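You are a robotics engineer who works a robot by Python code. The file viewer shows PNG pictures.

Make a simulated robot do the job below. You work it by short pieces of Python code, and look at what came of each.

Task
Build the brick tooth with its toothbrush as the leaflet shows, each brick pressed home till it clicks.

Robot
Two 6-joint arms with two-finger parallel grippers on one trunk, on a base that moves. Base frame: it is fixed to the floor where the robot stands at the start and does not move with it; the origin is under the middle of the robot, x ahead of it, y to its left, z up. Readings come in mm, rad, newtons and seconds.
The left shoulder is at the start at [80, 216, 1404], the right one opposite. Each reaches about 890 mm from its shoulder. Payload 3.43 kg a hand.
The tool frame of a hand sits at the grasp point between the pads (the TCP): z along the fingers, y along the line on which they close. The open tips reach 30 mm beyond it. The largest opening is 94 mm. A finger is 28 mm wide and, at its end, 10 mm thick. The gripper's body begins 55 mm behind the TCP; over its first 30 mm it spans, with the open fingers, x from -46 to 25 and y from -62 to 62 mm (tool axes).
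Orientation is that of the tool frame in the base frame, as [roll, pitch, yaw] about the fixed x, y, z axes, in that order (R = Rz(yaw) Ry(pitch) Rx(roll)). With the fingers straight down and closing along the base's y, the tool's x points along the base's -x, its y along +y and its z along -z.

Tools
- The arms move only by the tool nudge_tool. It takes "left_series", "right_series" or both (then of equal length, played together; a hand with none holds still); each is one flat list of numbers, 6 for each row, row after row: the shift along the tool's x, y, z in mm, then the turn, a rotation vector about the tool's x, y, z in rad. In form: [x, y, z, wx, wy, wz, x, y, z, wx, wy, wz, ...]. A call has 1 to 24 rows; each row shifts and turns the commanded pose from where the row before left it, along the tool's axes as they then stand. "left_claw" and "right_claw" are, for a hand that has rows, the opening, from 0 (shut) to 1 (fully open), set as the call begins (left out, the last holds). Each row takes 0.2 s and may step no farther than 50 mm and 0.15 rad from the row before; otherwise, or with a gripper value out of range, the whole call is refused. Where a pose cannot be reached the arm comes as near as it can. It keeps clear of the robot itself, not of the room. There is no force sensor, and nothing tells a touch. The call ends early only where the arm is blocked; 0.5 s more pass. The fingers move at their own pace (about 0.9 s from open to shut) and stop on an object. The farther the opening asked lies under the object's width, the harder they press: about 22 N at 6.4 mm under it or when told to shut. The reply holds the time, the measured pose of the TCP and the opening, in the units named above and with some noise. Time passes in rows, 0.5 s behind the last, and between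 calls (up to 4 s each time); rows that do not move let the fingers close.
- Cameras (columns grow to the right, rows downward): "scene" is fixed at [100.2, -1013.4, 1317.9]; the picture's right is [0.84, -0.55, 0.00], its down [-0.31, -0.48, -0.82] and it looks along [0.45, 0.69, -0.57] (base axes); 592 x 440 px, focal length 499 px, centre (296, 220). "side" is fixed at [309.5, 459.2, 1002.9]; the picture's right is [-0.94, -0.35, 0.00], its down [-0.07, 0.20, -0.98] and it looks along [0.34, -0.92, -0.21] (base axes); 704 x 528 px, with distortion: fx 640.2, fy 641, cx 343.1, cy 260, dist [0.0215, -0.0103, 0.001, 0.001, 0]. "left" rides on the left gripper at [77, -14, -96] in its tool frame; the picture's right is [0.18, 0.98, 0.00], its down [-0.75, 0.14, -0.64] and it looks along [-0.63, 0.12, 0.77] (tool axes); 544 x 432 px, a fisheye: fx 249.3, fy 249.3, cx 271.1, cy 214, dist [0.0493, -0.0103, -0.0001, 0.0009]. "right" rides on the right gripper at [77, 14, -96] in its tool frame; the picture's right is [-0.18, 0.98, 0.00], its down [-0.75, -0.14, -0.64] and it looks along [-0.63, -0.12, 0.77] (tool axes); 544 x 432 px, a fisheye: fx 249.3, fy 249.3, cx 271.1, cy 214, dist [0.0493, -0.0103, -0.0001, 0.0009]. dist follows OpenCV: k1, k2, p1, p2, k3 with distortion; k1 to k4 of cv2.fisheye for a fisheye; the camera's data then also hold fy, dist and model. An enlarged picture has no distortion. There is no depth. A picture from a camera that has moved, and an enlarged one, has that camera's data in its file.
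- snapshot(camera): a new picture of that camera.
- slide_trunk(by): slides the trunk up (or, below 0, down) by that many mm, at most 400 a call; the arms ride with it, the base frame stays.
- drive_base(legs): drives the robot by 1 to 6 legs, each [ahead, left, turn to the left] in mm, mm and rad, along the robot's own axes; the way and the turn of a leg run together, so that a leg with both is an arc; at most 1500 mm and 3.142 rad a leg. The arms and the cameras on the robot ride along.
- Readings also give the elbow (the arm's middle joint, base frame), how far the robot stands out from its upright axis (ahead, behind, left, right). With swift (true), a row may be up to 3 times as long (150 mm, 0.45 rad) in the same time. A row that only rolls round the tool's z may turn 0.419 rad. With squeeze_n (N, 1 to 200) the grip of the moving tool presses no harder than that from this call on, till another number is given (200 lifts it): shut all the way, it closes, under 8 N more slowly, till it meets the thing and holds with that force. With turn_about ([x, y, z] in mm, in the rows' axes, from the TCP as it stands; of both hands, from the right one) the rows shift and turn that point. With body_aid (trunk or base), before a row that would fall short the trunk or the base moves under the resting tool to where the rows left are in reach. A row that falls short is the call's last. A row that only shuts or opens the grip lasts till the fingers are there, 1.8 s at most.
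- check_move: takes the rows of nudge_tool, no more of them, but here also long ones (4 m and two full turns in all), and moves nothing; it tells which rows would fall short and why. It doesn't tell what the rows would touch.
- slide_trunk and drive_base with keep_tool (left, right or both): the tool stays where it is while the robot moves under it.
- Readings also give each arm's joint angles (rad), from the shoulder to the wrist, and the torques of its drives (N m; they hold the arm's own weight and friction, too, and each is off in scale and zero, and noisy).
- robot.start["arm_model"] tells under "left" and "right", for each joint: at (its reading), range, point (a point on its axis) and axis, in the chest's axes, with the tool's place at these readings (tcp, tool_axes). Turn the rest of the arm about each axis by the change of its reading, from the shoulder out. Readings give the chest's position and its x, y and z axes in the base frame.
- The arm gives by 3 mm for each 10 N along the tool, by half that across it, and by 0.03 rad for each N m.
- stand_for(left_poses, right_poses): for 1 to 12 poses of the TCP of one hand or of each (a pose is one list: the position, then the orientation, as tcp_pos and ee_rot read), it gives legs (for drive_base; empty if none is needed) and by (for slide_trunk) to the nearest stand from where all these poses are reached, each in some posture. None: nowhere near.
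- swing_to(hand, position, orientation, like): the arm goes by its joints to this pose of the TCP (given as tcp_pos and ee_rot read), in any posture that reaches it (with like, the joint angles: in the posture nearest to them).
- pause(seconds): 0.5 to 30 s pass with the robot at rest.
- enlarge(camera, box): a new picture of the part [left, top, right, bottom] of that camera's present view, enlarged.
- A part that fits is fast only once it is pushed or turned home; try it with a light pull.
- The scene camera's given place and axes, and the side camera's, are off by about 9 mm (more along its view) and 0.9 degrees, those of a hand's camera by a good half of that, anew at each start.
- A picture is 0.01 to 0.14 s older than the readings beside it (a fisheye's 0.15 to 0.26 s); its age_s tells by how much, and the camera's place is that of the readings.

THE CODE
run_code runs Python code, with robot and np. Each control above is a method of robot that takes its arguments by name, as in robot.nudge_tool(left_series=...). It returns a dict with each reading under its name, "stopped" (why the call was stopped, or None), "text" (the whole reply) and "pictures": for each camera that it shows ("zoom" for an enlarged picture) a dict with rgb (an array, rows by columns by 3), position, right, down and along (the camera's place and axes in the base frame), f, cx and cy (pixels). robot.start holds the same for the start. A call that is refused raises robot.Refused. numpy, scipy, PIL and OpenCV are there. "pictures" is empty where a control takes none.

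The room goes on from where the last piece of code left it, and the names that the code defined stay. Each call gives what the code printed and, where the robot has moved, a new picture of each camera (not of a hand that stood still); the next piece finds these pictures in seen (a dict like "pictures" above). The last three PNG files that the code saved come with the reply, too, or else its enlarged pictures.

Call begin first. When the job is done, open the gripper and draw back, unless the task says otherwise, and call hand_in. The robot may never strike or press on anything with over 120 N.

Request:
begin()

```text
The code runs in /workdir/runs/start0.
t: 0.0
left_tcp_pos: [453.8, -80.4, 982.0]
left_ee_rot: [-3.14, 0.003, -3.141]
left_gripper_width: 93.9
left_joint angles: [-0.67, 0.396, 0.0, 1.618, 0.0, -2.011, 0.67]
left_joint torques: [-0.84, 12.79, 0.2, 4.61, 0.17, -0.36, -0.07]
left_elbow: [216.2, 107.9, 1080.3]
right_tcp_pos: [338.9, -442.2, 912.9]
right_ee_rot: [-3.141, 0.0, 3.141]
right_gripper_width: 93.9
right_joint angles: [0.719, -0.009, 0.0, 1.943, 0.0, -1.934, -0.719]
right_joint torques: [-0.02, 6.71, -0.27, 6.8, -0.14, -0.09, -0.13]
right_elbow: [106.3, -237.4, 1043.5]
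trunk travel left (down, up): [-735.0, 105.0]
robot x, y, heading: [-1.5, -1.4, 0.002]
stands out: [508.0, 332.0, 314.0, 504.0]
chest position: [0.3, -1.1, 1404.2]
chest axes: [[1.0, 0.0, -0.0002], [0.0, 1.0, 0.0001], [0.0002, -0.0001, 1.0]]
at 0 s; pictures: scene, right, left, side
```

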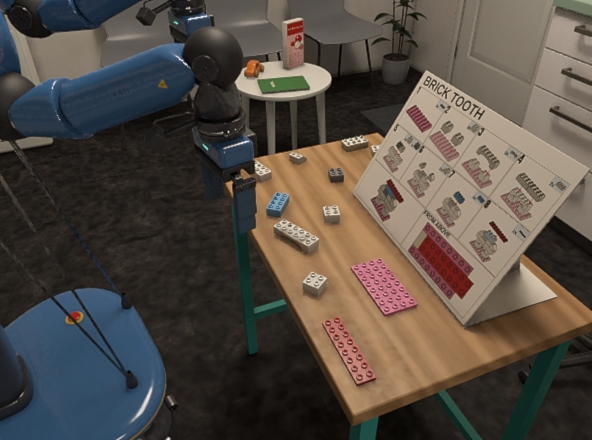

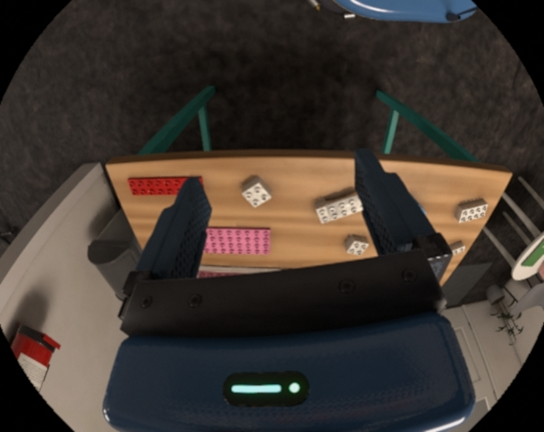

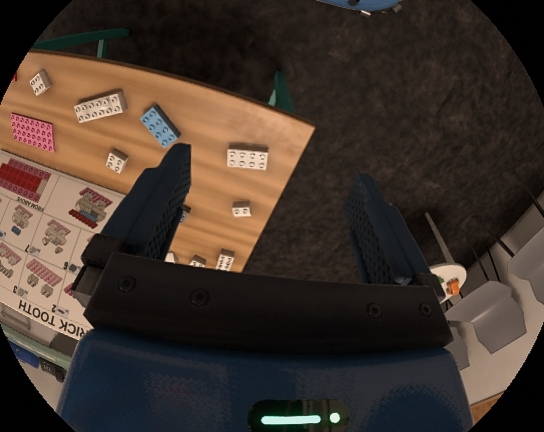

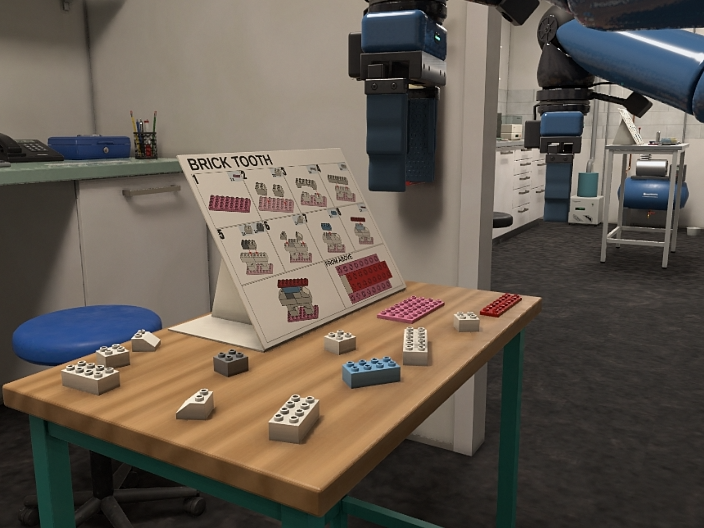

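```python
from PIL import Image
print(robot.start.keys())
for k,v in robot.start['pictures'].items():
    print(k,{a:b for a,b in v.items() if a!='rgb'})
print(robot.start['arm_model'])
r=robot.enlarge(camera='scene',box=[345,60,592,330])
print(r['pictures']['zoom']['rgb'].shape)
r=robot.enlarge(camera='side',box=[170,140,420,355])
print(r['text'])
```

```text
dict_keys(['stopped', 'text', 't', 'left_tcp_pos', 'left_ee_rot', 'left_gripper_width', 'left_joint angles', 'left_joint torques', 'left_elbow', 'right_tcp_pos', 'right_ee_rot', 'right_gripper_width', 'right_joint angles', 'right_joint torques', 'right_elbow', 'trunk travel left (down, up)', 'robot x, y, heading', 'stands out', 'chest position', 'chest axes', 'pictures', 'arm_model'])
scene {'position': array([  100.2, -1013.4,  1317.9]), 'right': array([ 0.8375, -0.5464,  0.    ]), 'down': array([-0.3138, -0.481 , -0.8187]), 'along': array([ 0.4473,  0.6857, -0.5743]), 'f': 499.0, 'cx': 296.0, 'cy': 220.0, 'age_s': 0.082}
right {'position': array([ 261.6, -428.5, 1009.5]), 'right': array([ 1.844e-01,  9.829e-01, -9.000e-04]), 'down': array([ 0.754 , -0.1408,  0.6417]), 'along': array([ 0.6305, -0.119 , -0.767 ]), 'f': 249.3, 'cx': 271.1, 'cy': 214.0, 'fy': 249.3, 'dist': array([ 0.0493, -0.0103, -0.0001,  0.0009]), 'model': 'fisheye', 'age_s': 0.183}
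left {'position': array([ 377.5,  -95.1, 1076.7]), 'right': array([-0.1848,  0.9828, -0.0041]), 'down': array([0.752 , 0.1441, 0.6433]), 'along': array([ 0.6328,  0.1158, -0.7656]), 'f': 249.3, 'cx': 271.1, 'cy': 214.0, 'fy': 249.3, 'dist': array([ 0.0493, -0.0103, -0.0001,  0.0009]), 'model': 'fisheye', 'age_s': 0.259}
side {'position': array([ 309.5,  459.2, 1002.9]), 'right': array([-0.9379, -0.347 ,  0.    ]), 'down': array([-0.0738,  0.1994, -0.9771]), 'along': array([ 0.339 , -0.9164, -0.2126]), 'f': 640.2, 'cx': 343.1, 'cy': 260.0, 'fy': 641.0, 'dist': array([ 0.0215, -0.0103,  0.001 ,  0.001 ,  0.    ]), 'model': 'radial', 'age_s': 0.056}
{'left': {'at': [-0.67056, 0.39584, 0.0, 1.61844, -0.00052, -2.0101, 0.67038], 'range': [[-1.8675, 1.8675], [-1.15192, 2.16421], [0.0, 0.0], [0.03491, 2.56563], [-2.86234, 2.86234], [-2.00713, 2.00713], [-3.00197, 3.00197]], 'point': [[79.7, 215.8, 102.1], [79.7, 215.8, 0.2], [112.6, 189.7, -100.1], [216.0, 107.7, -319.9], [300.4, 40.8, -309.7], [453.2, -80.4, -217.1], [453.5, -80.6, -287.1]], 'axis': [[-0.0002, 0.0001, 1.0], [-0.6214, -0.7835, 0.0], [0.0, 0.0, 0.0], [-0.6214, -0.7835, 0.0], [-0.7077, 0.5613, -0.4291], [-0.6212, -0.7836, -0.0004], [-0.0036, 0.0023, 1.0]], 'slides': [False, False, False, False, False, False, False], 'tcp': [454.0, -80.9, -422.1], 'tool_axes': [[-1.0, 0.0, -0.0036], [0.0, 1.0, -0.0023], [0.0036, -0.0023, -1.0]]}, 'right': {'at': [0.71873, -0.00873, 0.0, 1.9422, -0.00017, -1.93348, -0.71873], 'range': [[-1.8675, 1.8675], [-1.15192, 2.16421], [0.0, 0.0], [0.03491, 2.56563], [-2.86234, 2.86234], [-2.00713, 2.00713], [-3.00197, 3.00197]], 'point': [[79.7, -215.5, 102.1], [79.7, -215.5, 0.2], [79.1, -214.9, -108.5], [105.3, -237.8, -362.5], [186.7, -309.0, -361.0], [338.6, -442.0, -284.3], [338.6, -442.0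, -354.3]], 'axis': [[0.0002, -0.0001, -1.0], [-0.6585, -0.7526, 0.0], [0.0, 0.0, 0.0], [-0.6585, -0.7526, 0.0], [0.7036, -0.6156, 0.3551], [-0.6585, -0.7526, 0.0], [0.0002, -0.0002, -1.0]], 'slides': [False, False, False, False, False, False, False], 'tcp': [338.6, -442.0, -489.3], 'tool_axes': [[-1.0, 0.0001, -0.0002], [0.0001, 1.0, -0.0002], [0.0002, -0.0002, -1.0]]}}
(440, 592, 3)
2.45 times; it has an f, cx and cy of its own
at 0 s; pictures: 002_zoom.png, 003_zoom.png
```

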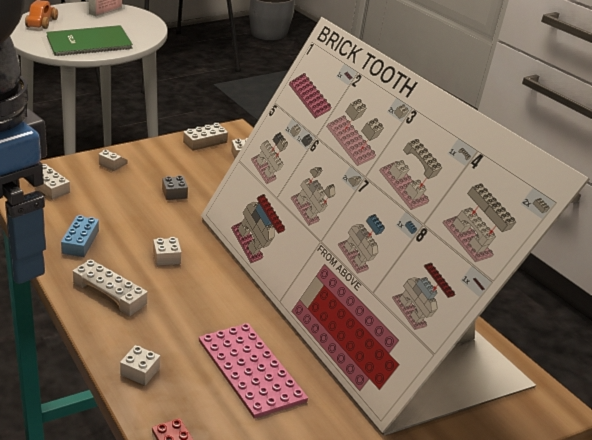

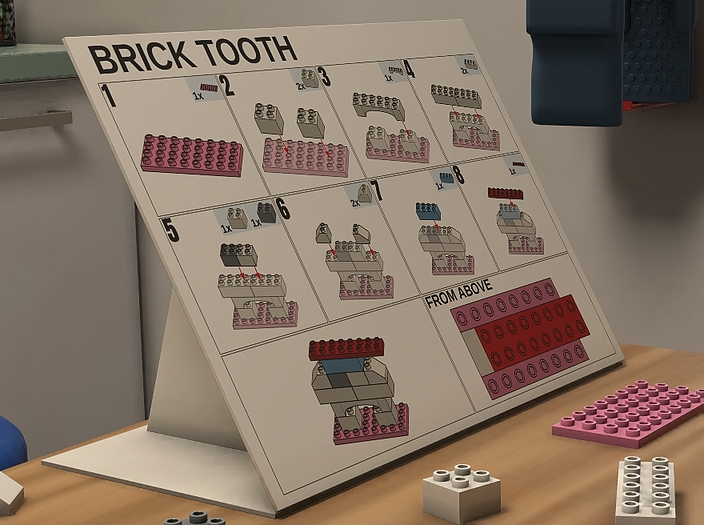

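```python
import cv2
def zoom(cam,box):
    return robot.enlarge(camera=cam,box=box)['pictures']['zoom']
a=zoom('side',[190,160,300,245]);b=zoom('side',[270,155,380,240]);c=zoom('side',[210,205,320,290])
```

```text
at 0 s; pictures: 004_zoom.png, 005_zoom.png, 006_zoom.png
```

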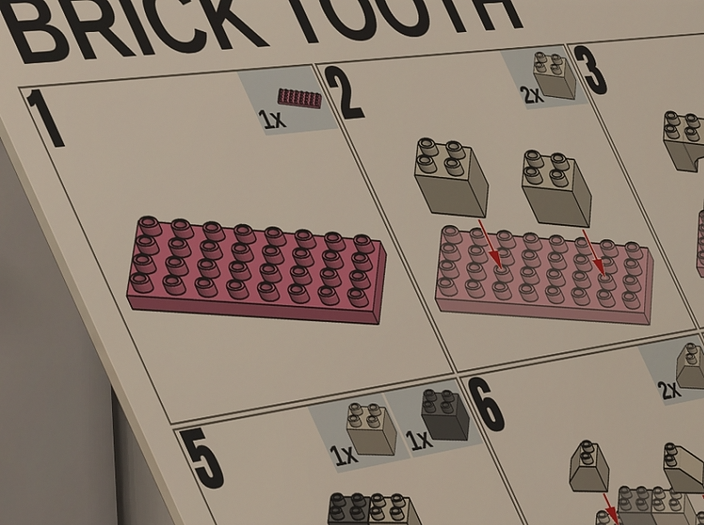

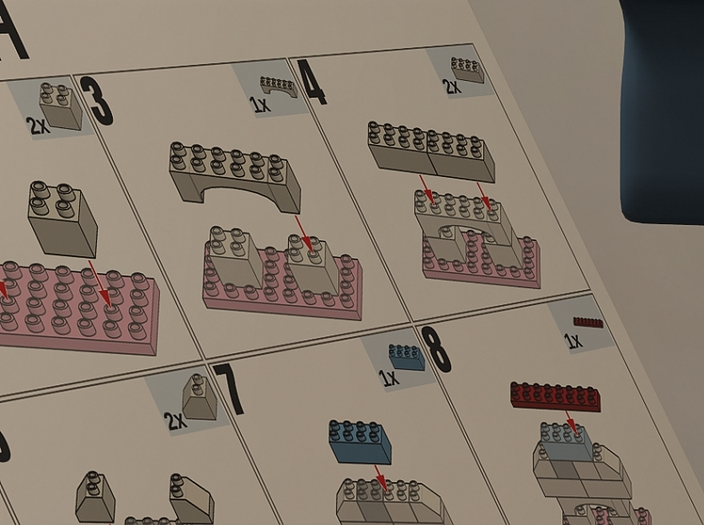

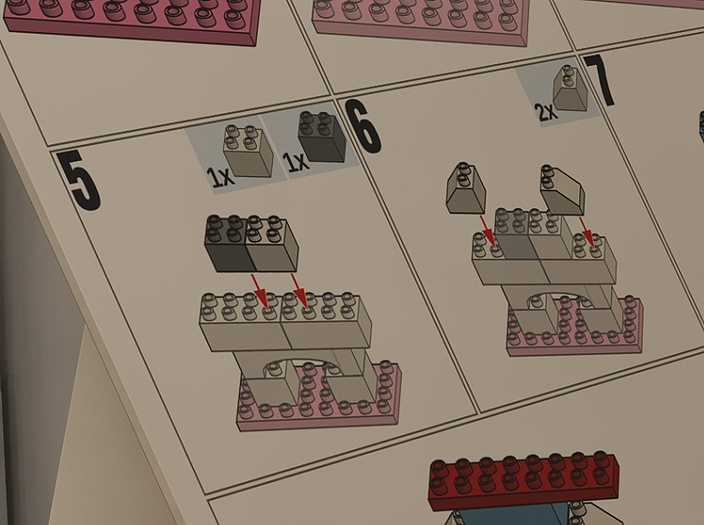

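```python
a=zoom('side',[290,195,400,280]);b=zoom('side',[245,255,355,340]);c=zoom('side',[305,240,415,325])
```

```text
at 0 s; pictures: 007_zoom.png, 008_zoom.png, 009_zoom.png
```

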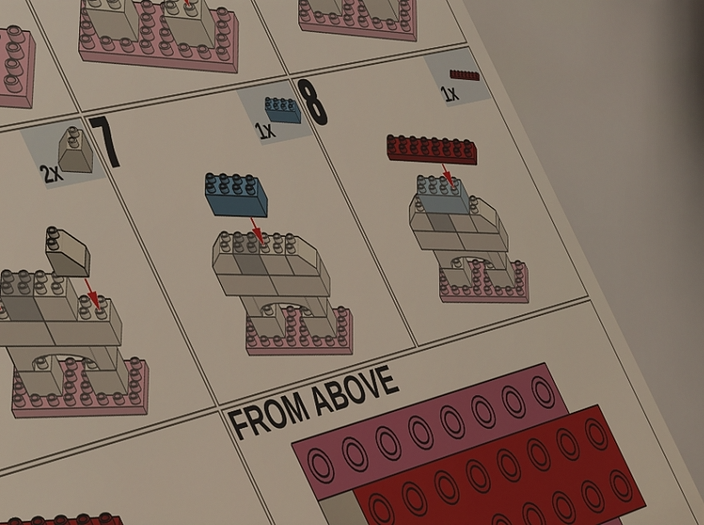

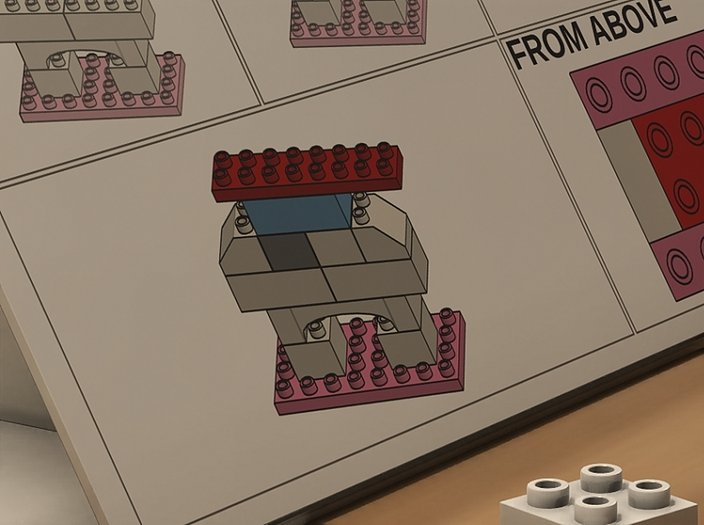

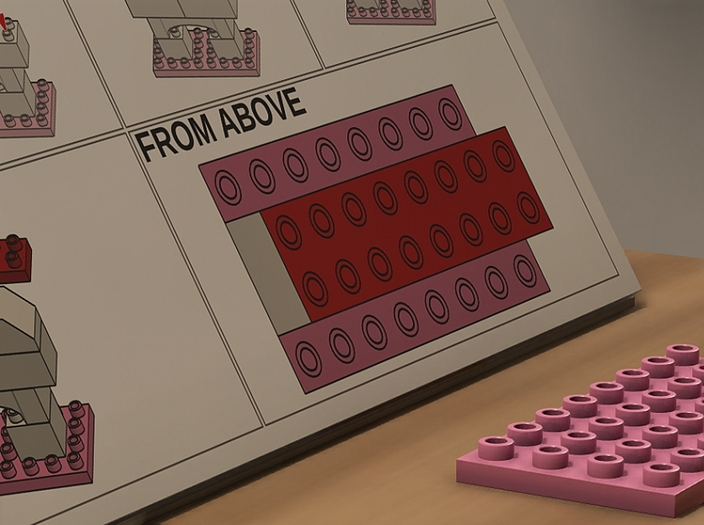

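```python
from scipy.spatial.transform import Rotation as Rot
def camR(c): return np.array([c['right'],c['down'],c['along']],float)
def proj(c,P):
    P=np.atleast_2d(np.array(P,float)); q=(P-c['position'])@camR(c).T
    f=c['f'];fy=c.get('fy',f);m=c.get('model')
    if m=='fisheye':
        r=np.hypot(q[:,0],q[:,1]);th=np.arctan2(r,q[:,2]);k=c['dist']
        td=th*(1+k[0]*th**2+k[1]*th**4+k[2]*th**6+k[3]*th**8)
        x=q[:,0]/np.maximum(r,1e-9)*td;y=q[:,1]/np.maximum(r,1e-9)*td
    else:
        x=q[:,0]/q[:,2];y=q[:,1]/q[:,2]
        if m=='radial':
            k1,k2,p1,p2,k3=c['dist'];r2=x*x+y*y;s=1+k1*r2+k2*r2**2+k3*r2**3
            x,y=x*s+2*p1*x*y+p2*(r2+2*x*x),y*s+p1*(r2+2*y*y)+2*p2*x*y
    return np.c_[c['cx']+f*x,c['cy']+fy*y]
def ray(c,uv):
    uv=np.atleast_2d(np.array(uv,float));f=c['f'];fy=c.get('fy',f);m=c.get('model')
    x=(uv[:,0]-c['cx'])/f;y=(uv[:,1]-c['cy'])/fy
    if m=='fisheye':
        td=np.hypot(x,y);th=td.copy();k=c['dist']
        for i in range(20): th=td/(1+k[0]*th**2+k[1]*th**4+k[2]*th**6+k[3]*th**8)
        s=np.sin(th)/np.maximum(td,1e-9);d=np.c_[x*s,y*s,np.cos(th)]
    else:
        if m=='radial':
            k1,k2,p1,p2,k3=c['dist'];x0,y0=x.copy(),y.copy()
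            for i in range(20):
                r2=x*x+y*y;s=1+k1*r2+k2*r2**2+k3*r2**3
                x,y=(x0-2*p1*x*y-p2*(r2+2*x*x))/s,(y0-p1*(r2+2*y*y)-2*p2*x*y)/s
        d=np.c_[x,y,np.ones_like(x)]
    d=d@camR(c);return d/np.linalg.norm(d,axis=1,keepdims=True)
def onz(c,uv,z):
    d=ray(c,uv);t=(z-c['position'][2])/d[:,2];return c['position']+d*t[:,None]
def tri(obs):
    A=np.zeros((3,3));b=np.zeros(3)
    for c,uv in obs:
        d=ray(c,uv)[0];M=np.eye(3)-np.outer(d,d);A+=M;b+=M@c['position']
    p=np.linalg.solve(A,b);return p,[np.round(proj(c,p)[0]-uv,1) for c,uv in obs]
np.set_printoptions(precision=2,suppress=True,linewidth=160)
S=robot.start['pictures']
for n,o in dict(TL=[(427,70),(177,155)],TR=[(588,168),(339,148)],BR=[(466,324),(405,287)],BL=[(353,194),(263,351)]).items():
    print(n,tri([(S['scene'],o[0]),(S['side'],o[1])]))
print('table',tri([(S['scene'],(352,417)),(S['side'],(543,297))]))
print('table',tri([(S['scene'],(380,133)),(S['side'],(3,385))]))
print('table',tri([(S['left'],(315,127)),(S['side'],(321,488))]))
print(zoom('side',[305,240,415,325]).keys())
```

```text
TL (array([ 859.62, -326.32,  971.52]), [array([-2.2,  9.1]), array([ -4.7, -12. ])])
TR (array([ 764.39, -727.53,  965.1 ]), [array([-5.1, 11.1]), array([-3.5, -7.7])])
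BR (array([ 623.5 , -692.06,  705.29]), [array([-7.4,  9.1]), array([-7. , -7.1])])
BL (array([ 715.76, -286.11,  706.83]), [array([-4.6,  7.1]), array([ -8.6, -10.6])])
table (array([ 372.56, -714.89,  697.46]), [array([-8.5,  6.8]), array([-7.5, -3.9])])
table (array([969.35, -87.1 , 706.11]), [array([-3.5,  8.1]), array([-10.5, -16.5])])
table (array([500.94,  -1.86, 693.94]), [array([ 0. , -0.3]), array([-0.5, -0.3])])
dict_keys(['position', 'right', 'down', 'along', 'f', 'cx', 'cy', 'age_s', 'rgb'])
at 0 s; pictures: 010_zoom.png
```

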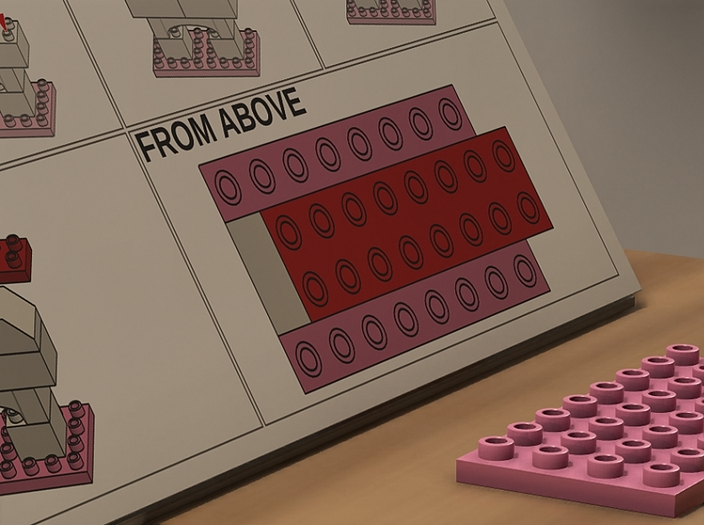

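```python
side=S['side']
tiles=[]
for y0 in (140,205,270):
    for x0 in (170,250,320):
        tiles.append(zoom('side',[x0,y0,x0+112,y0+84]))
def ideal(c,uv):
    d=ray(c,uv)@camR(c).T;return d[:,:2]/d[:,2:]
src=ideal(side,[(177,155),(339,148),(405,287),(263,351)])
W,H=2000,1420
Hm=cv2.getPerspectiveTransform(np.float32([[0,0],[W,0],[W,H],[0,H]]),np.float32(src))
uu,vv=np.meshgrid(np.arange(W),np.arange(H))
q=np.c_[uu.ravel(),vv.ravel(),np.ones(W*H)]@Hm.T
q=q/q[:,2:]
P=side['position']+q@camR(side)*800
acc=np.zeros((H,W,3),np.uint8);best=np.zeros((H,W))
for t in tiles:
    uv=proj(t,P).reshape(H,W,2).astype(np.float32)
    w=np.minimum(np.minimum(uv[...,0],704-uv[...,0]),np.minimum(uv[...,1],525-uv[...,1]))
    im=cv2.remap(t['rgb'],uv[...,0],uv[...,1],cv2.INTER_CUBIC)
    m=w>best;acc[m]=im[m];best[m]=w[m]
acc=np.clip(acc*1.45,0,255).astype(np.uint8)
Image.fromarray(acc[150:600]).save('l1.png');Image.fromarray(acc[540:1000]).save('l2.png');Image.fromarray(acc[950:]).save('l3.png')
```

```text
at 0 s; pictures: l1.png, l2.png, l3.png
```

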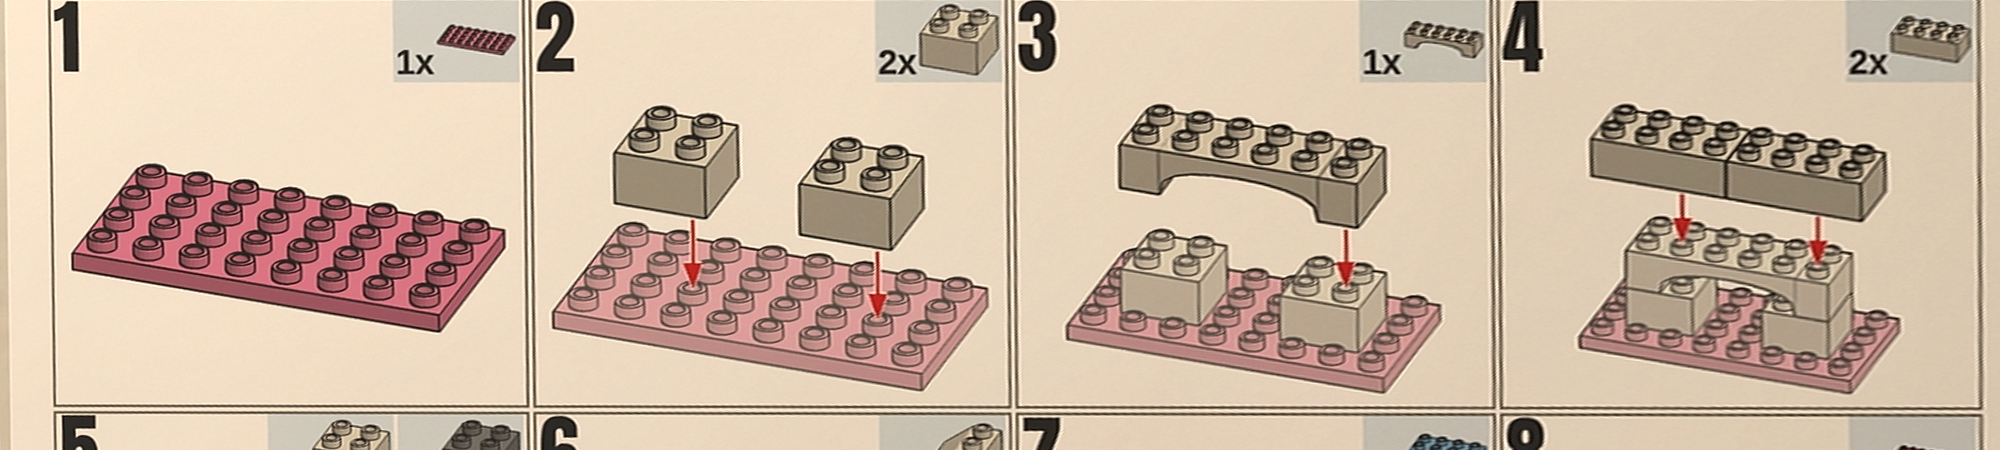

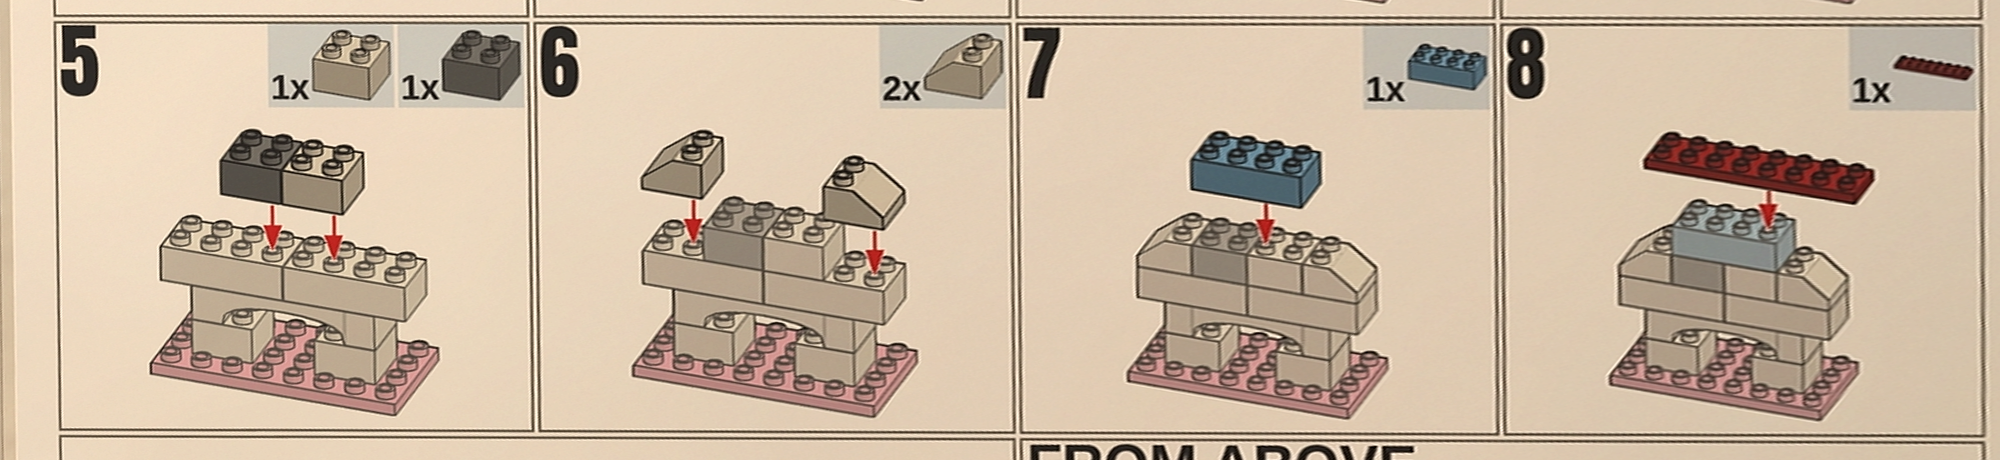

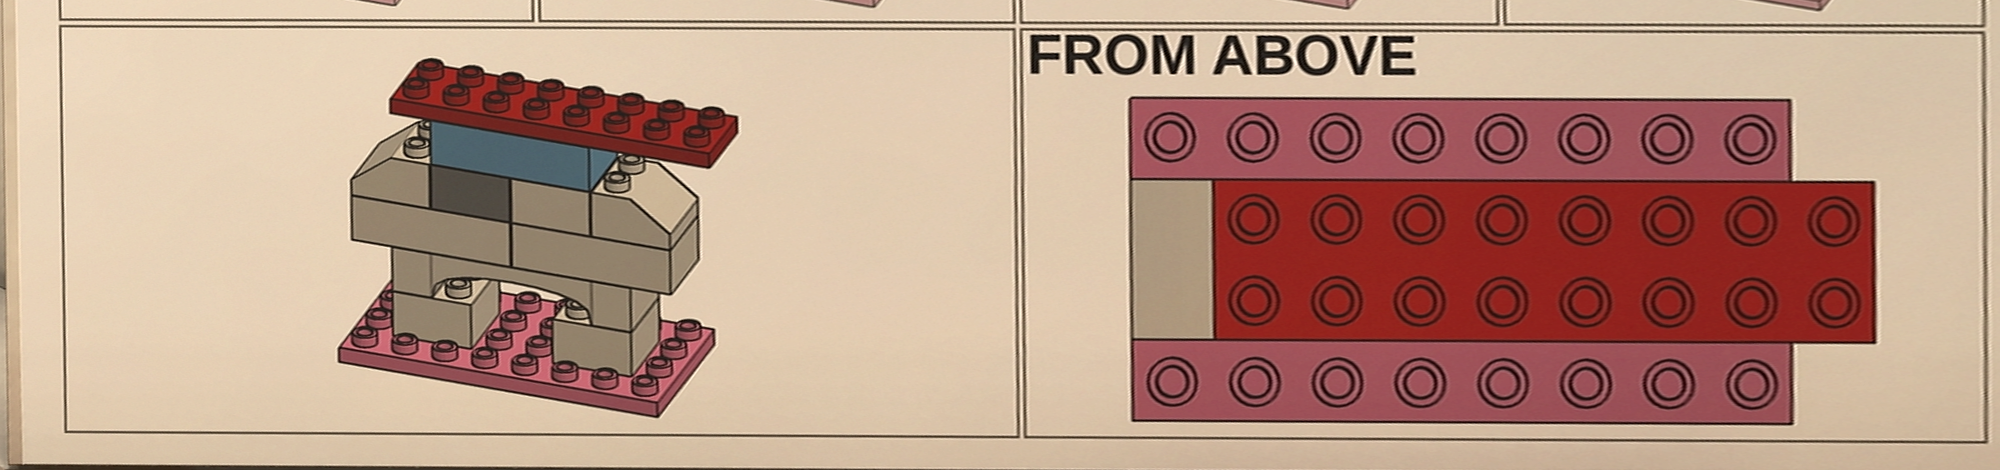

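```python
a=zoom('side',[40,310,260,440]);b=zoom('side',[250,280,530,450]);c=zoom('scene',[230,125,430,275])
```

```text
at 0 s; pictures: 020_zoom.png, 021_zoom.png, 022_zoom.png
```

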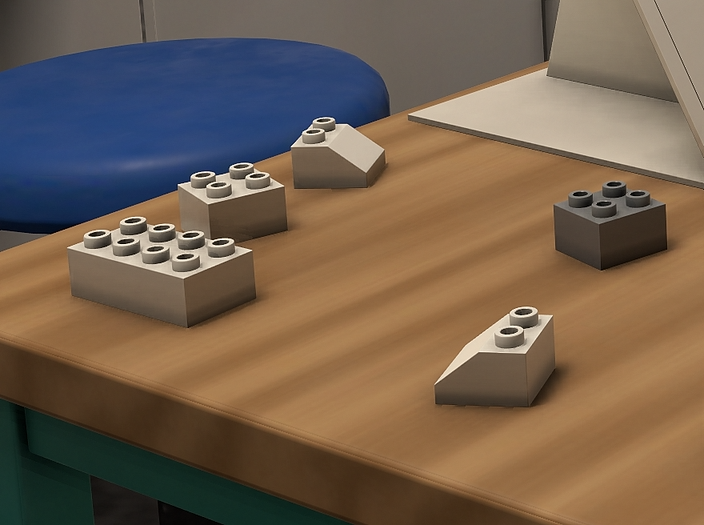

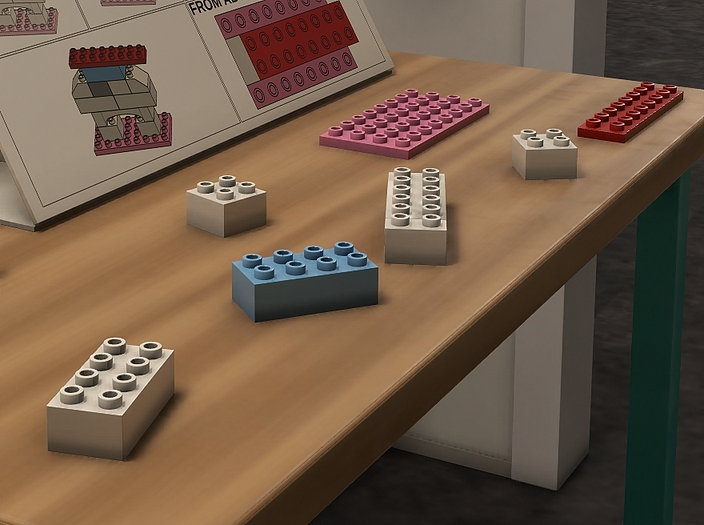

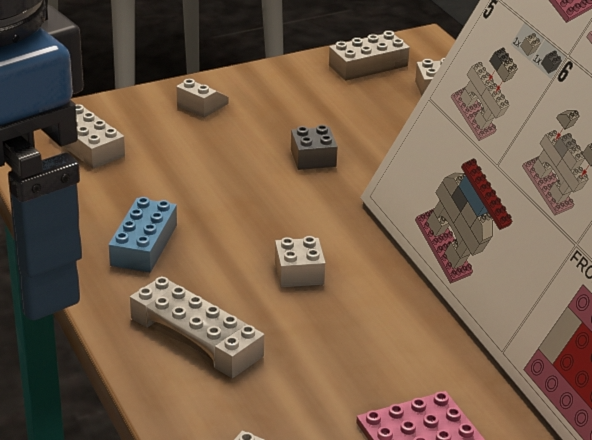

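```python
from PIL import ImageDraw
def ortho(c,x0,x1,y0,y1,z,s=1.5,grid=50):
    # up = +x, left = +y
    H=int((x1-x0)*s);W=int((y1-y0)*s)
    vv,uu=np.mgrid[0:H,0:W]
    P=np.c_[x1-vv.ravel()/s,y1-uu.ravel()/s,np.full(H*W,z)]
    uv=proj(c,P).reshape(H,W,2).astype(np.float32)
    im=Image.fromarray(cv2.remap(c['rgb'],uv[...,0],uv[...,1],cv2.INTER_CUBIC))
    if grid:
        d=ImageDraw.Draw(im)
        for x in range(int(np.ceil(x0/grid)*grid),int(x1),grid):
            d.line([0,(x1-x)*s,8,(x1-x)*s],fill=(255,255,0));d.text((10,(x1-x)*s-5),str(x),fill=(255,255,0))
            for y in range(int(np.ceil(y0/grid)*grid),int(y1),grid):
                d.ellipse([(y1-y)*s-1,(x1-x)*s-1,(y1-y)*s+1,(x1-x)*s+1],fill=(0,255,0))
        for y in range(int(np.ceil(y0/grid)*grid),int(y1),grid):
            d.text(((y1-y)*s-8,2),str(y),fill=(255,255,0))
    return im
ortho(S['left'],330,1020,-850,50,715,1.2).save('o1.png')
ortho(S['scene'],330,1020,-850,50,715,1.2).save('o2.png')
ortho(S['right'],330,1020,-850,50,715,1.2).save('o3.png')
```

```text
at 0 s; pictures: o1.png, o2.png, o3.png
```

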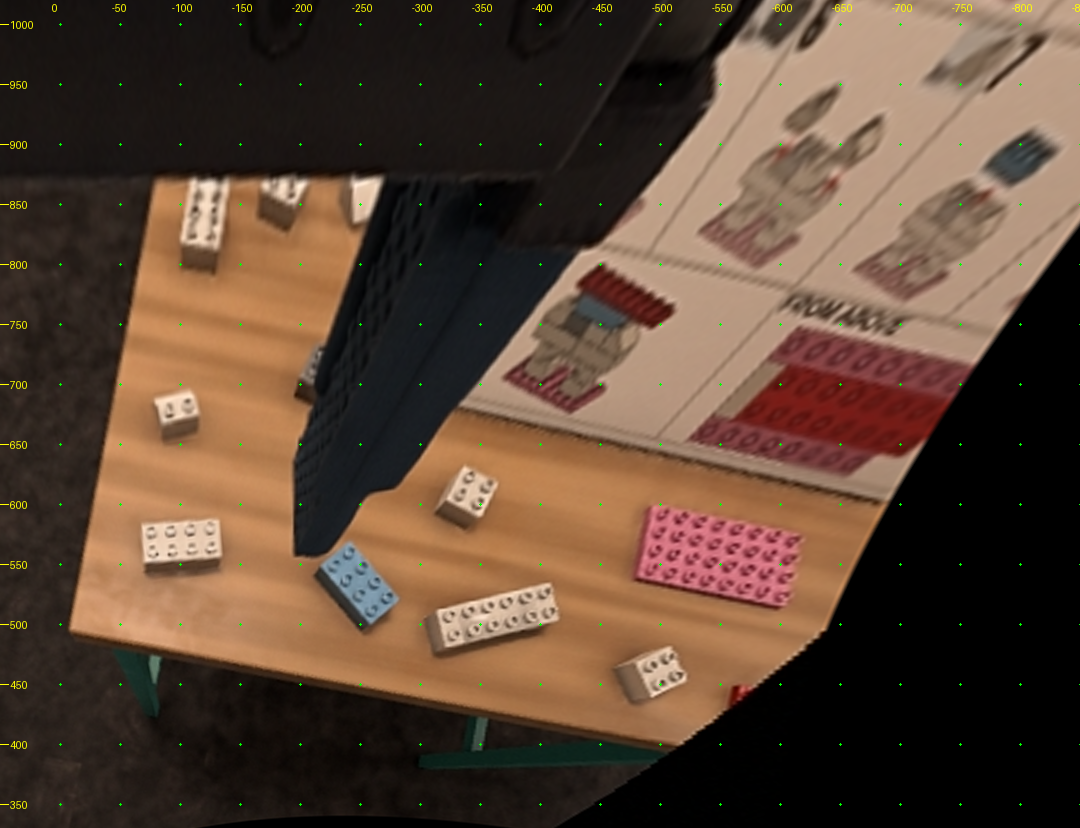

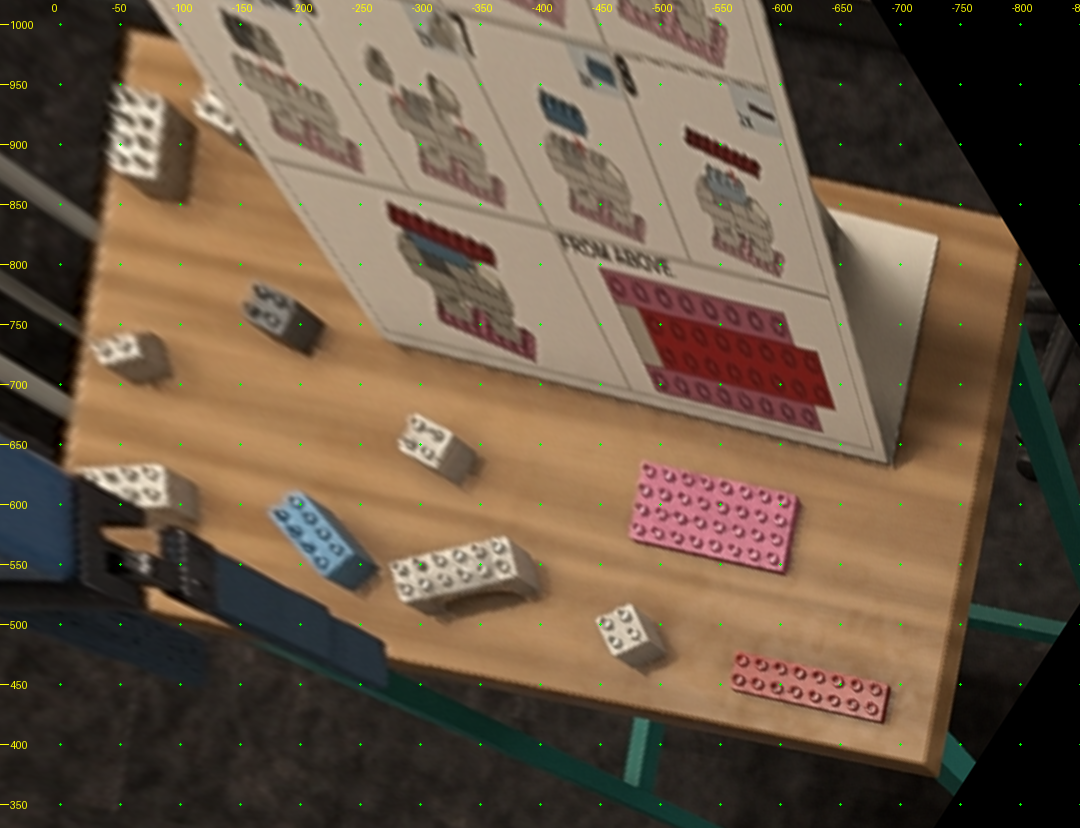

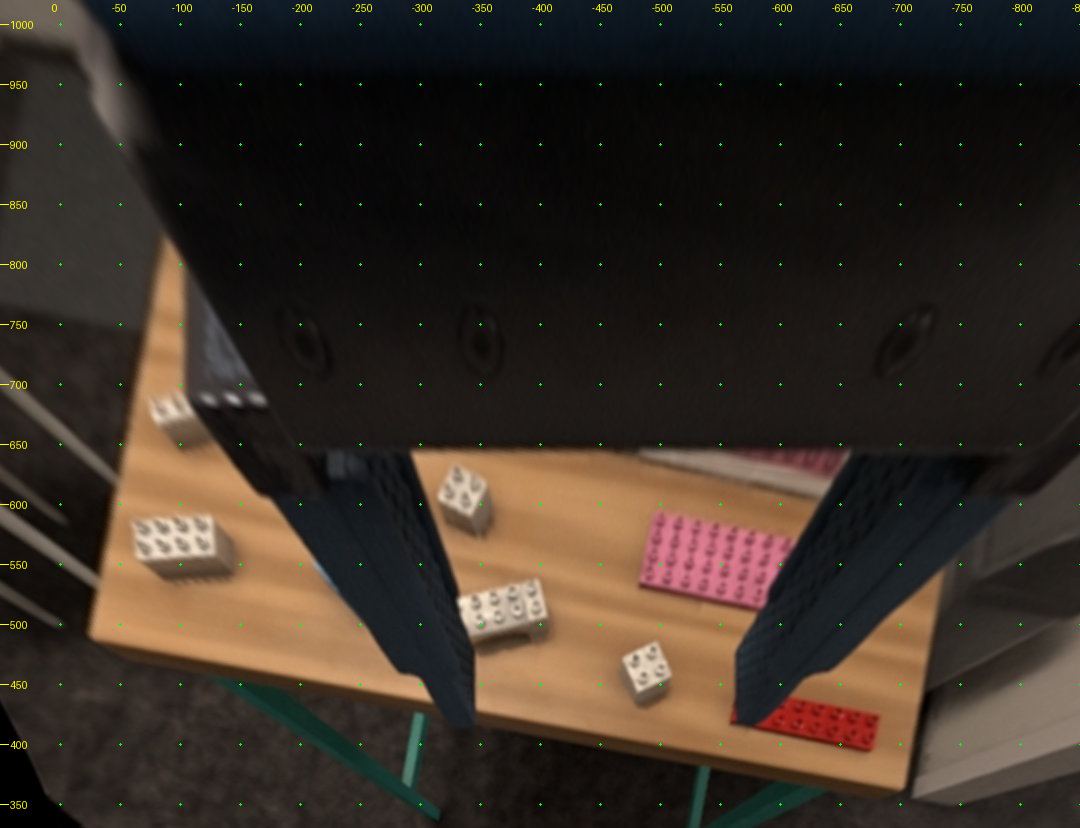

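```python
from scipy.optimize import least_squares
AM=robot.start['arm_model']
def fk(h,q,chest=np.array([0,0,1404.]),cy=0):
    m=AM[h];R=np.eye(3);t=np.zeros(3);pts=[]
    for i in range(7):
        p=np.array(m['point'][i]);pts.append(R@p+t)
        if i==2: continue
        a=np.array(m['axis'][i]);a=a/np.linalg.norm(a)
        Ri=Rot.from_rotvec(a*(q[i]-m['at'][i])).as_matrix()
        t=t+R@(p-Ri@p);R=R@Ri
    C=Rot.from_euler('z',cy).as_matrix()
    TA=Rot.from_matrix(np.array(m['tool_axes']).T).as_matrix()
    return C@(R@np.array(m['tcp'])+t)+chest,C@R@TA,[C@p+chest for p in pts]
def ik(h,p,R,chest,cy=0,q0=None):
    m=AM[h];idx=[0,1,3,4,5,6];rg=np.array(m['range'])[idx]
    q0=np.array(m['at'] if q0 is None else q0)[idx];q0=np.clip(q0,rg[:,0]+1e-3,rg[:,1]-1e-3)
    def full(x): return np.array([x[0],x[1],0,x[2],x[3],x[4],x[5]])
    def f(x):
        a,b,_=fk(h,full(x),chest,cy);return np.r_[a-p,200*Rot.from_matrix(b@R.T).as_rotvec()]
    s=least_squares(f,q0,bounds=(rg[:,0],rg[:,1]));return full(s.x),np.linalg.norm(s.fun)
def Rdown(a):
    # fingers down, tool x (camera side) pointing at heading a (deg)
    a=np.radians(a);x=np.array([np.cos(a),np.sin(a),0]);z=np.array([0,0,-1.]);return np.c_[x,np.cross(z,x),z]
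def rpy(R): return Rot.from_matrix(R).as_euler('xyz')
print(onz(S['scene'],[(165,390),(150,340),(120,300),(70,290),(150,425)],250))
print(onz(S['right'],[(400,22),(350,12),(450,20)],250),onz(S['left'],[(350,10),(390,5)],250))
for i in range(5):
    r=robot.pause(seconds=0.5);print(r['right_tcp_pos'],r['right_ee_rot'],r['robot x, y, heading'],r['chest position'],r['right_joint angles'],r['right_joint torques'])
for ch in ([0,0,1204],[100,-100,1254],[120,-120,1254]):
  print(ch)
  for p,a in [((560,-555,740),80),((560,-555,900),80),((560,-555,740),260),((420,-625,728),80),((860,-187,730),150),((845,-120,730),180),((860,-258,730),100),((570,-98,730),90),((570,-98,850),90)]:
    q,e=ik('right',np.array(p),Rdown(a),np.array(ch));print(p,a,q,round(e,1))
```

```text
[[ 251.06 -180.73  250.  ]
 [ 275.78   -2.67  250.  ]
 [ 253.98  199.42  250.  ]
 [ 137.35  328.07  250.  ]
 [ 186.21 -253.54  250.  ]]
[[ 248.01  -50.44  250.  ]
 [ 217.   -201.12  250.  ]
 [ 230.    130.1   250.  ]] [[238.66 113.87 250.  ]
 [176.72 231.68 250.  ]]
[338.9, -442.2, 912.9] [-3.141, 0.0, 3.141] [-1.5, -1.4, 0.002] [0.2, -1.1, 1404.2] [0.719, -0.009, 0.0, 1.943, 0.0, -1.934, -0.719] [-0.11, 6.56, -0.37, 6.53, -0.13, -0.09, -0.17]
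[338.9, -442.2, 912.9] [-3.141, 0.0, 3.141] [-1.5, -1.4, 0.002] [0.2, -1.1, 1404.2] [0.719, -0.009, 0.0, 1.943, 0.0, -1.934, -0.719] [-0.26, 6.79, -0.32, 6.84, -0.16, -0.04, -0.15]
[338.9, -442.2, 912.9] [-3.141, 0.0, 3.141] [-1.5, -1.4, 0.002] [0.2, -1.1, 1404.2] [0.719, -0.009, 0.0, 1.943, 0.0, -1.934, -0.719] [-0.2, 6.74, -0.29, 6.8, -0.13, -0.05, -0.13]
[338.9, -442.2, 912.9] [-3.141, 0.0, 3.141] [-1.5, -1.4, 0.002] [0.3, -1.1, 1404.2] [0.719, -0.009, 0.0, 1.943, 0.0, -1.934, -0.719] [-0.33, 6.8, -0.33, 6.59, -0.16, -0.06, -0.16]
[338.9, -442.2, 912.9] [-3.141, 0.0, 3.141] [-1.5, -1.4, 0.002] [0.3, -1.1, 1404.2] [0.719, -0.009, 0.0, 1.943, 0.0, -1.934, -0.719] [-0.17, 6.69, -0.3, 6.75, -0.17, -0.02, -0.15]
[0, 0, 1204]
(560, -555, 740) 80 [ 0.62  0.73  0.    0.92 -0.   -1.65  1.13] 0.0
(560, -555, 900) 80 [ 0.62  0.83  0.    1.22 -0.   -2.01  1.13] 14.7
(560, -555, 740) 260 [ 0.62  0.73  0.    0.92 -0.   -1.65 -2.01] 0.0
(420, -625, 728) 80 [ 0.88  0.52  0.    1.24 -0.   -1.76  0.87] 0.0
(860, -187, 730) 150 [-0.04  1.1   0.    0.22  0.   -0.99  0.56] 106.3
(845, -120, 730) 180 [-0.12  1.09  0.    0.22  0.   -1.    0.12] 99.3
(860, -258, 730) 100 [ 0.05  1.1   0.    0.22 -0.   -0.98  1.34] 106.8
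(570, -98, 730) 90 [-0.24  0.44  0.    1.38  0.   -1.82  1.81] 0.0
(570, -98, 850) 90 [-0.24  0.49  0.    1.64  0.   -2.01  1.81] 31.1
[100, -100, 1254]
(560, -555, 740) 80 [ 0.56  0.27  0.    1.52 -0.   -1.78  1.18] 0.0
(560, -555, 900) 80 [ 0.56  0.3   0.    1.9  -0.   -2.01  1.18] 47.4
(560, -555, 740) 260 [ 0.56  0.27  0.    1.52 -0.   -1.78 -1.96] 0.0
(420, -625, 728) 80 [ 0.91  0.1   0.    1.69 -0.   -1.8   0.83] 0.0
(860, -187, 730) 150 [-0.19  1.01  0.    0.22  0.   -1.04  0.71] 58.9
(845, -120, 730) 180 [-0.29  1.01  0.    0.22  0.   -1.04  0.29] 59.7
(860, -258, 730) 100 [-0.08  1.01  0.    0.22  0.   -1.06  1.48] 52.2
(570, -98, 730) 90 [-0.51  0.26  0.    1.5   0.   -1.76  2.08] 0.0
(570, -98, 850) 90 [-0.51  0.29  0.    1.79  0.   -2.01  2.08] 20.3
[120, -120, 1254]
(560, -555, 740) 80 [ 0.55  0.19  0.    1.62 -0.   -1.81  1.2 ] 0.0
(560, -555, 900) 80 [ 0.55  0.21  0.    2.01 -0.   -2.01  1.2 ] 52.9
(560, -555, 740) 260 [ 0.55  0.19  0.    1.62 -0.   -1.81 -1.94] 0.0
(420, -625, 728) 80 [ 0.92  0.03  0.    1.79 -0.   -1.81  0.82] 0.0
(860, -187, 730) 150 [-0.22  1.01  0.    0.22  0.   -1.07  0.74] 48.2
(845, -120, 730) 180 [-0.32  1.01  0.    0.22  0.   -1.06  0.32] 50.6
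(860, -258, 730) 100 [-0.12  1.    0.    0.22  0.   -1.09  1.51] 40.0
(570, -98, 730) 90 [-0.57  0.24  0.    1.53  0.   -1.76  2.14] 0.0
(570, -98, 850) 90 [-0.57  0.27  0.    1.82  0.   -2.01  2.14] 21.9
at 3 s; pictures: scene, side
```

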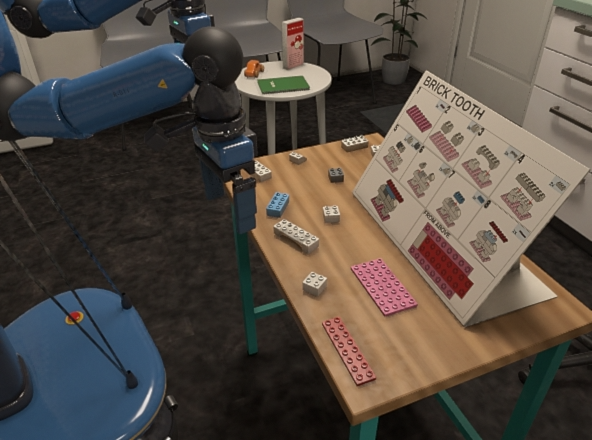

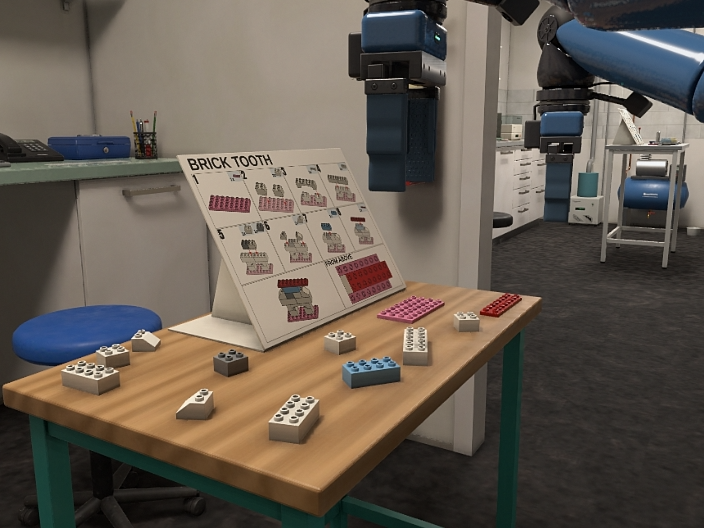

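```python
print('round table',tri([(S['scene'],(285,80)),(S['left'],(447,285))]))
print('leg',onz(S['scene'],[(251,353)],0),onz(S['left'],[(279,74)],0),onz(S['right'],[(379,93),(211,88)],0))
for ch in (1130,1180,1250,1320,1400):
  print(ch)
  for p,a in [((560,-555,735),80),((560,-555,860),80),((560,-555,860),260),((420,-625,728),80),((860,-187,730),150),((845,-120,730),180),((860,-258,730),100),((860,-258,800),100),((570,-98,730),90),((570,-98,800),90)]:
    q,e=ik('right',np.array(p),Rdown(a),np.array([170,0,ch]));print('  ',p,a,q,round(e,1))
print(fk('left',[0.35,1.1,0,0.85,0,-1.95,0.0]))
```

```text
round table (array([1589.3 , 1478.86,  250.54]), [array([-8.1,  7.7]), array([-2.9,  8.1])])
leg [[579.35  -4.37   0.  ]] [[526.73 -38.68   0.  ]] [[ 534.77  -28.83   -0.  ]
 [ 407.4  -699.31    0.  ]]
1130
   (560, -555, 735) 80 [ 0.83  0.34  0.    1.76 -0.   -2.01  0.91] 22.1
   (560, -555, 860) 80 [ 0.83  0.36  0.    2.02 -0.   -2.01  0.91] 88.8
   (560, -555, 860) 260 [ 0.83  0.36  0.    2.02 -0.   -2.01 -2.23] 88.8
   (420, -625, 728) 80 [ 1.18  0.28  0.    1.81 -0.   -2.01  0.57] 22.2
   (860, -187, 730) 150 [-0.05  0.83  0.    0.93  0.   -1.76  0.57] 0.0
   (845, -120, 730) 180 [-0.16  0.8   0.    0.99  0.   -1.79  0.16] 0.0
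   (860, -258, 730) 100 [ 0.07  0.83  0.    0.92 -0.   -1.75  1.33] 0.0
   (860, -258, 800) 100 [ 0.07  0.87  0.    1.06  0.   -1.94  1.33] 0.0
   (570, -98, 730) 90 [-0.35 -0.03  0.    2.19  0.   -2.01  1.92] 36.5
   (570, -98, 800) 90 [-0.35 -0.04  0.    2.36  0.   -2.01  1.92] 73.9
1180
   (560, -555, 735) 80 [ 0.83  0.33  0.    1.64 -0.   -1.97  0.91] 0.0
   (560, -555, 860) 80 [ 0.83  0.34  0.    1.92 -0.   -2.01  0.91] 63.0
   (560, -555, 860) 260 [ 0.83  0.34  0.    1.92 -0.   -2.01 -2.23] 63.0
   (420, -625, 728) 80 [ 1.18  0.28  0.    1.69 -0.   -1.97  0.57] 0.0
   (860, -187, 730) 150 [-0.05  0.83  0.    0.77  0.   -1.6   0.57] 0.0
   (845, -120, 730) 180 [-0.16  0.79  0.    0.84  0.   -1.63  0.16] 0.0
   (860, -258, 730) 100 [ 0.07  0.83  0.    0.76 -0.   -1.6   1.33] 0.0
   (860, -258, 800) 100 [ 0.07  0.84  0.    0.97 -0.   -1.81  1.33] 0.0
   (570, -98, 730) 90 [-0.35 -0.01  0.    2.05  0.   -2.01  1.92] 9.2
   (570, -98, 800) 90 [-0.35 -0.03  0.    2.24  0.   -2.01  1.92] 47.3
1250
   (560, -555, 735) 80 [ 0.83  0.3   0.    1.47 -0.   -1.77  0.91] 0.0
   (560, -555, 860) 80 [ 0.83  0.34  0.    1.77 -0.   -2.01  0.91] 24.9
   (560, -555, 860) 260 [ 0.83  0.34  0.    1.77 -0.   -2.01 -2.23] 24.9
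   (420, -625, 728) 80 [ 1.18  0.25  0.    1.52 -0.   -1.77  0.57] 0.0
   (860, -187, 730) 150 [-0.05  0.99  0.    0.22  0.   -1.2   0.57] 2.6
   (845, -120, 730) 180 [-0.16  0.89  0.    0.43  0.   -1.32  0.16] 0.0
   (860, -258, 730) 100 [ 0.07  0.99  0.    0.22  0.   -1.2   1.33] 3.1
   (860, -258, 800) 100 [ 0.07  0.83  0.    0.76 -0.   -1.6   1.33] 0.0
   (570, -98, 730) 90 [-0.35 -0.03  0.    1.87  0.   -1.84  1.92] 0.0
   (570, -98, 800) 90 [-0.35 -0.01  0.    2.05  0.   -2.01  1.92] 9.2
1320
   (560, -555, 735) 80 [ 0.83  0.3   0.    1.24 -0.   -1.54  0.91] 0.0
   (560, -555, 860) 80 [ 0.83  0.32  0.    1.61 -0.   -1.93  0.91] 0.0
   (560, -555, 860) 260 [ 0.83  0.32  0.    1.61 -0.   -1.93 -2.23] 0.0
   (420, -625, 728) 80 [ 1.18  0.25  0.    1.29 -0.   -1.54  0.57] 0.0
   (860, -187, 730) 150 [-0.05  0.89  0.    0.22  0.   -1.02  0.57] 29.3
   (845, -120, 730) 180 [-0.16  0.89  0.    0.22  0.   -1.03  0.16] 24.1
   (860, -258, 730) 100 [ 0.07  0.89  0.    0.22  0.   -1.02  1.33] 29.9
   (860, -258, 800) 100 [ 0.07  0.99  0.    0.22  0.   -1.2   1.33] 3.1
   (570, -98, 730) 90 [-0.35 -0.04  0.    1.66  0.   -1.62  1.92] 0.0
   (570, -98, 800) 90 [-0.35 -0.03  0.    1.87  0.   -1.84  1.92] 0.0
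1400
   (560, -555, 735) 80 [ 0.83  0.39  0.    0.85 -0.   -1.24  0.91] 0.0
   (560, -555, 860) 80 [ 0.83  0.29  0.    1.4  -0.   -1.69  0.91] 0.0
   (560, -555, 860) 260 [ 0.83  0.29  0.    1.4  -0.   -1.69 -2.23] 0.0
   (420, -625, 728) 80 [ 1.18  0.34  0.    0.91 -0.   -1.24  0.57] 0.0
   (860, -187, 730) 150 [-0.05  0.78  0.    0.22  0.   -0.82  0.57] 67.5
   (845, -120, 730) 180 [-0.16  0.78  0.    0.22  0.   -0.82  0.16] 62.3
   (860, -258, 730) 100 [ 0.07  0.78  0.    0.22  0.   -0.81  1.33] 68.0
   (860, -258, 800) 100 [ 0.07  0.88  0.    0.22  0.   -0.99  1.33] 34.2
   (570, -98, 730) 90 [-0.35  0.    0.    1.35  0.   -1.36  1.92] 0.0
   (570, -98, 800) 90 [-0.35 -0.04  0.    1.63  0.   -1.59  1.92] 0.0
(array([ 688.98,  438.17, 1150.95]), array([[-0.94, -0.34,  0.  ],
       [-0.34,  0.94, -0.  ],
       [-0.  , -0.  , -1.  ]]), [array([  79.7,  215.8, 1506.1]), array([  79.7 ,  215.78, 1404.2 ]), array([ 170.77,  249.01, 1354.94]), array([ 398.91,  332.28, 1272.83]), array([ 500.48,  369.39, 1276.09]), array([ 688.89,  438.19, 1355.96]), array([ 688.96,  438.19, 1285.96])])
at 3 s; pictures: none, as the robot has not moved
```

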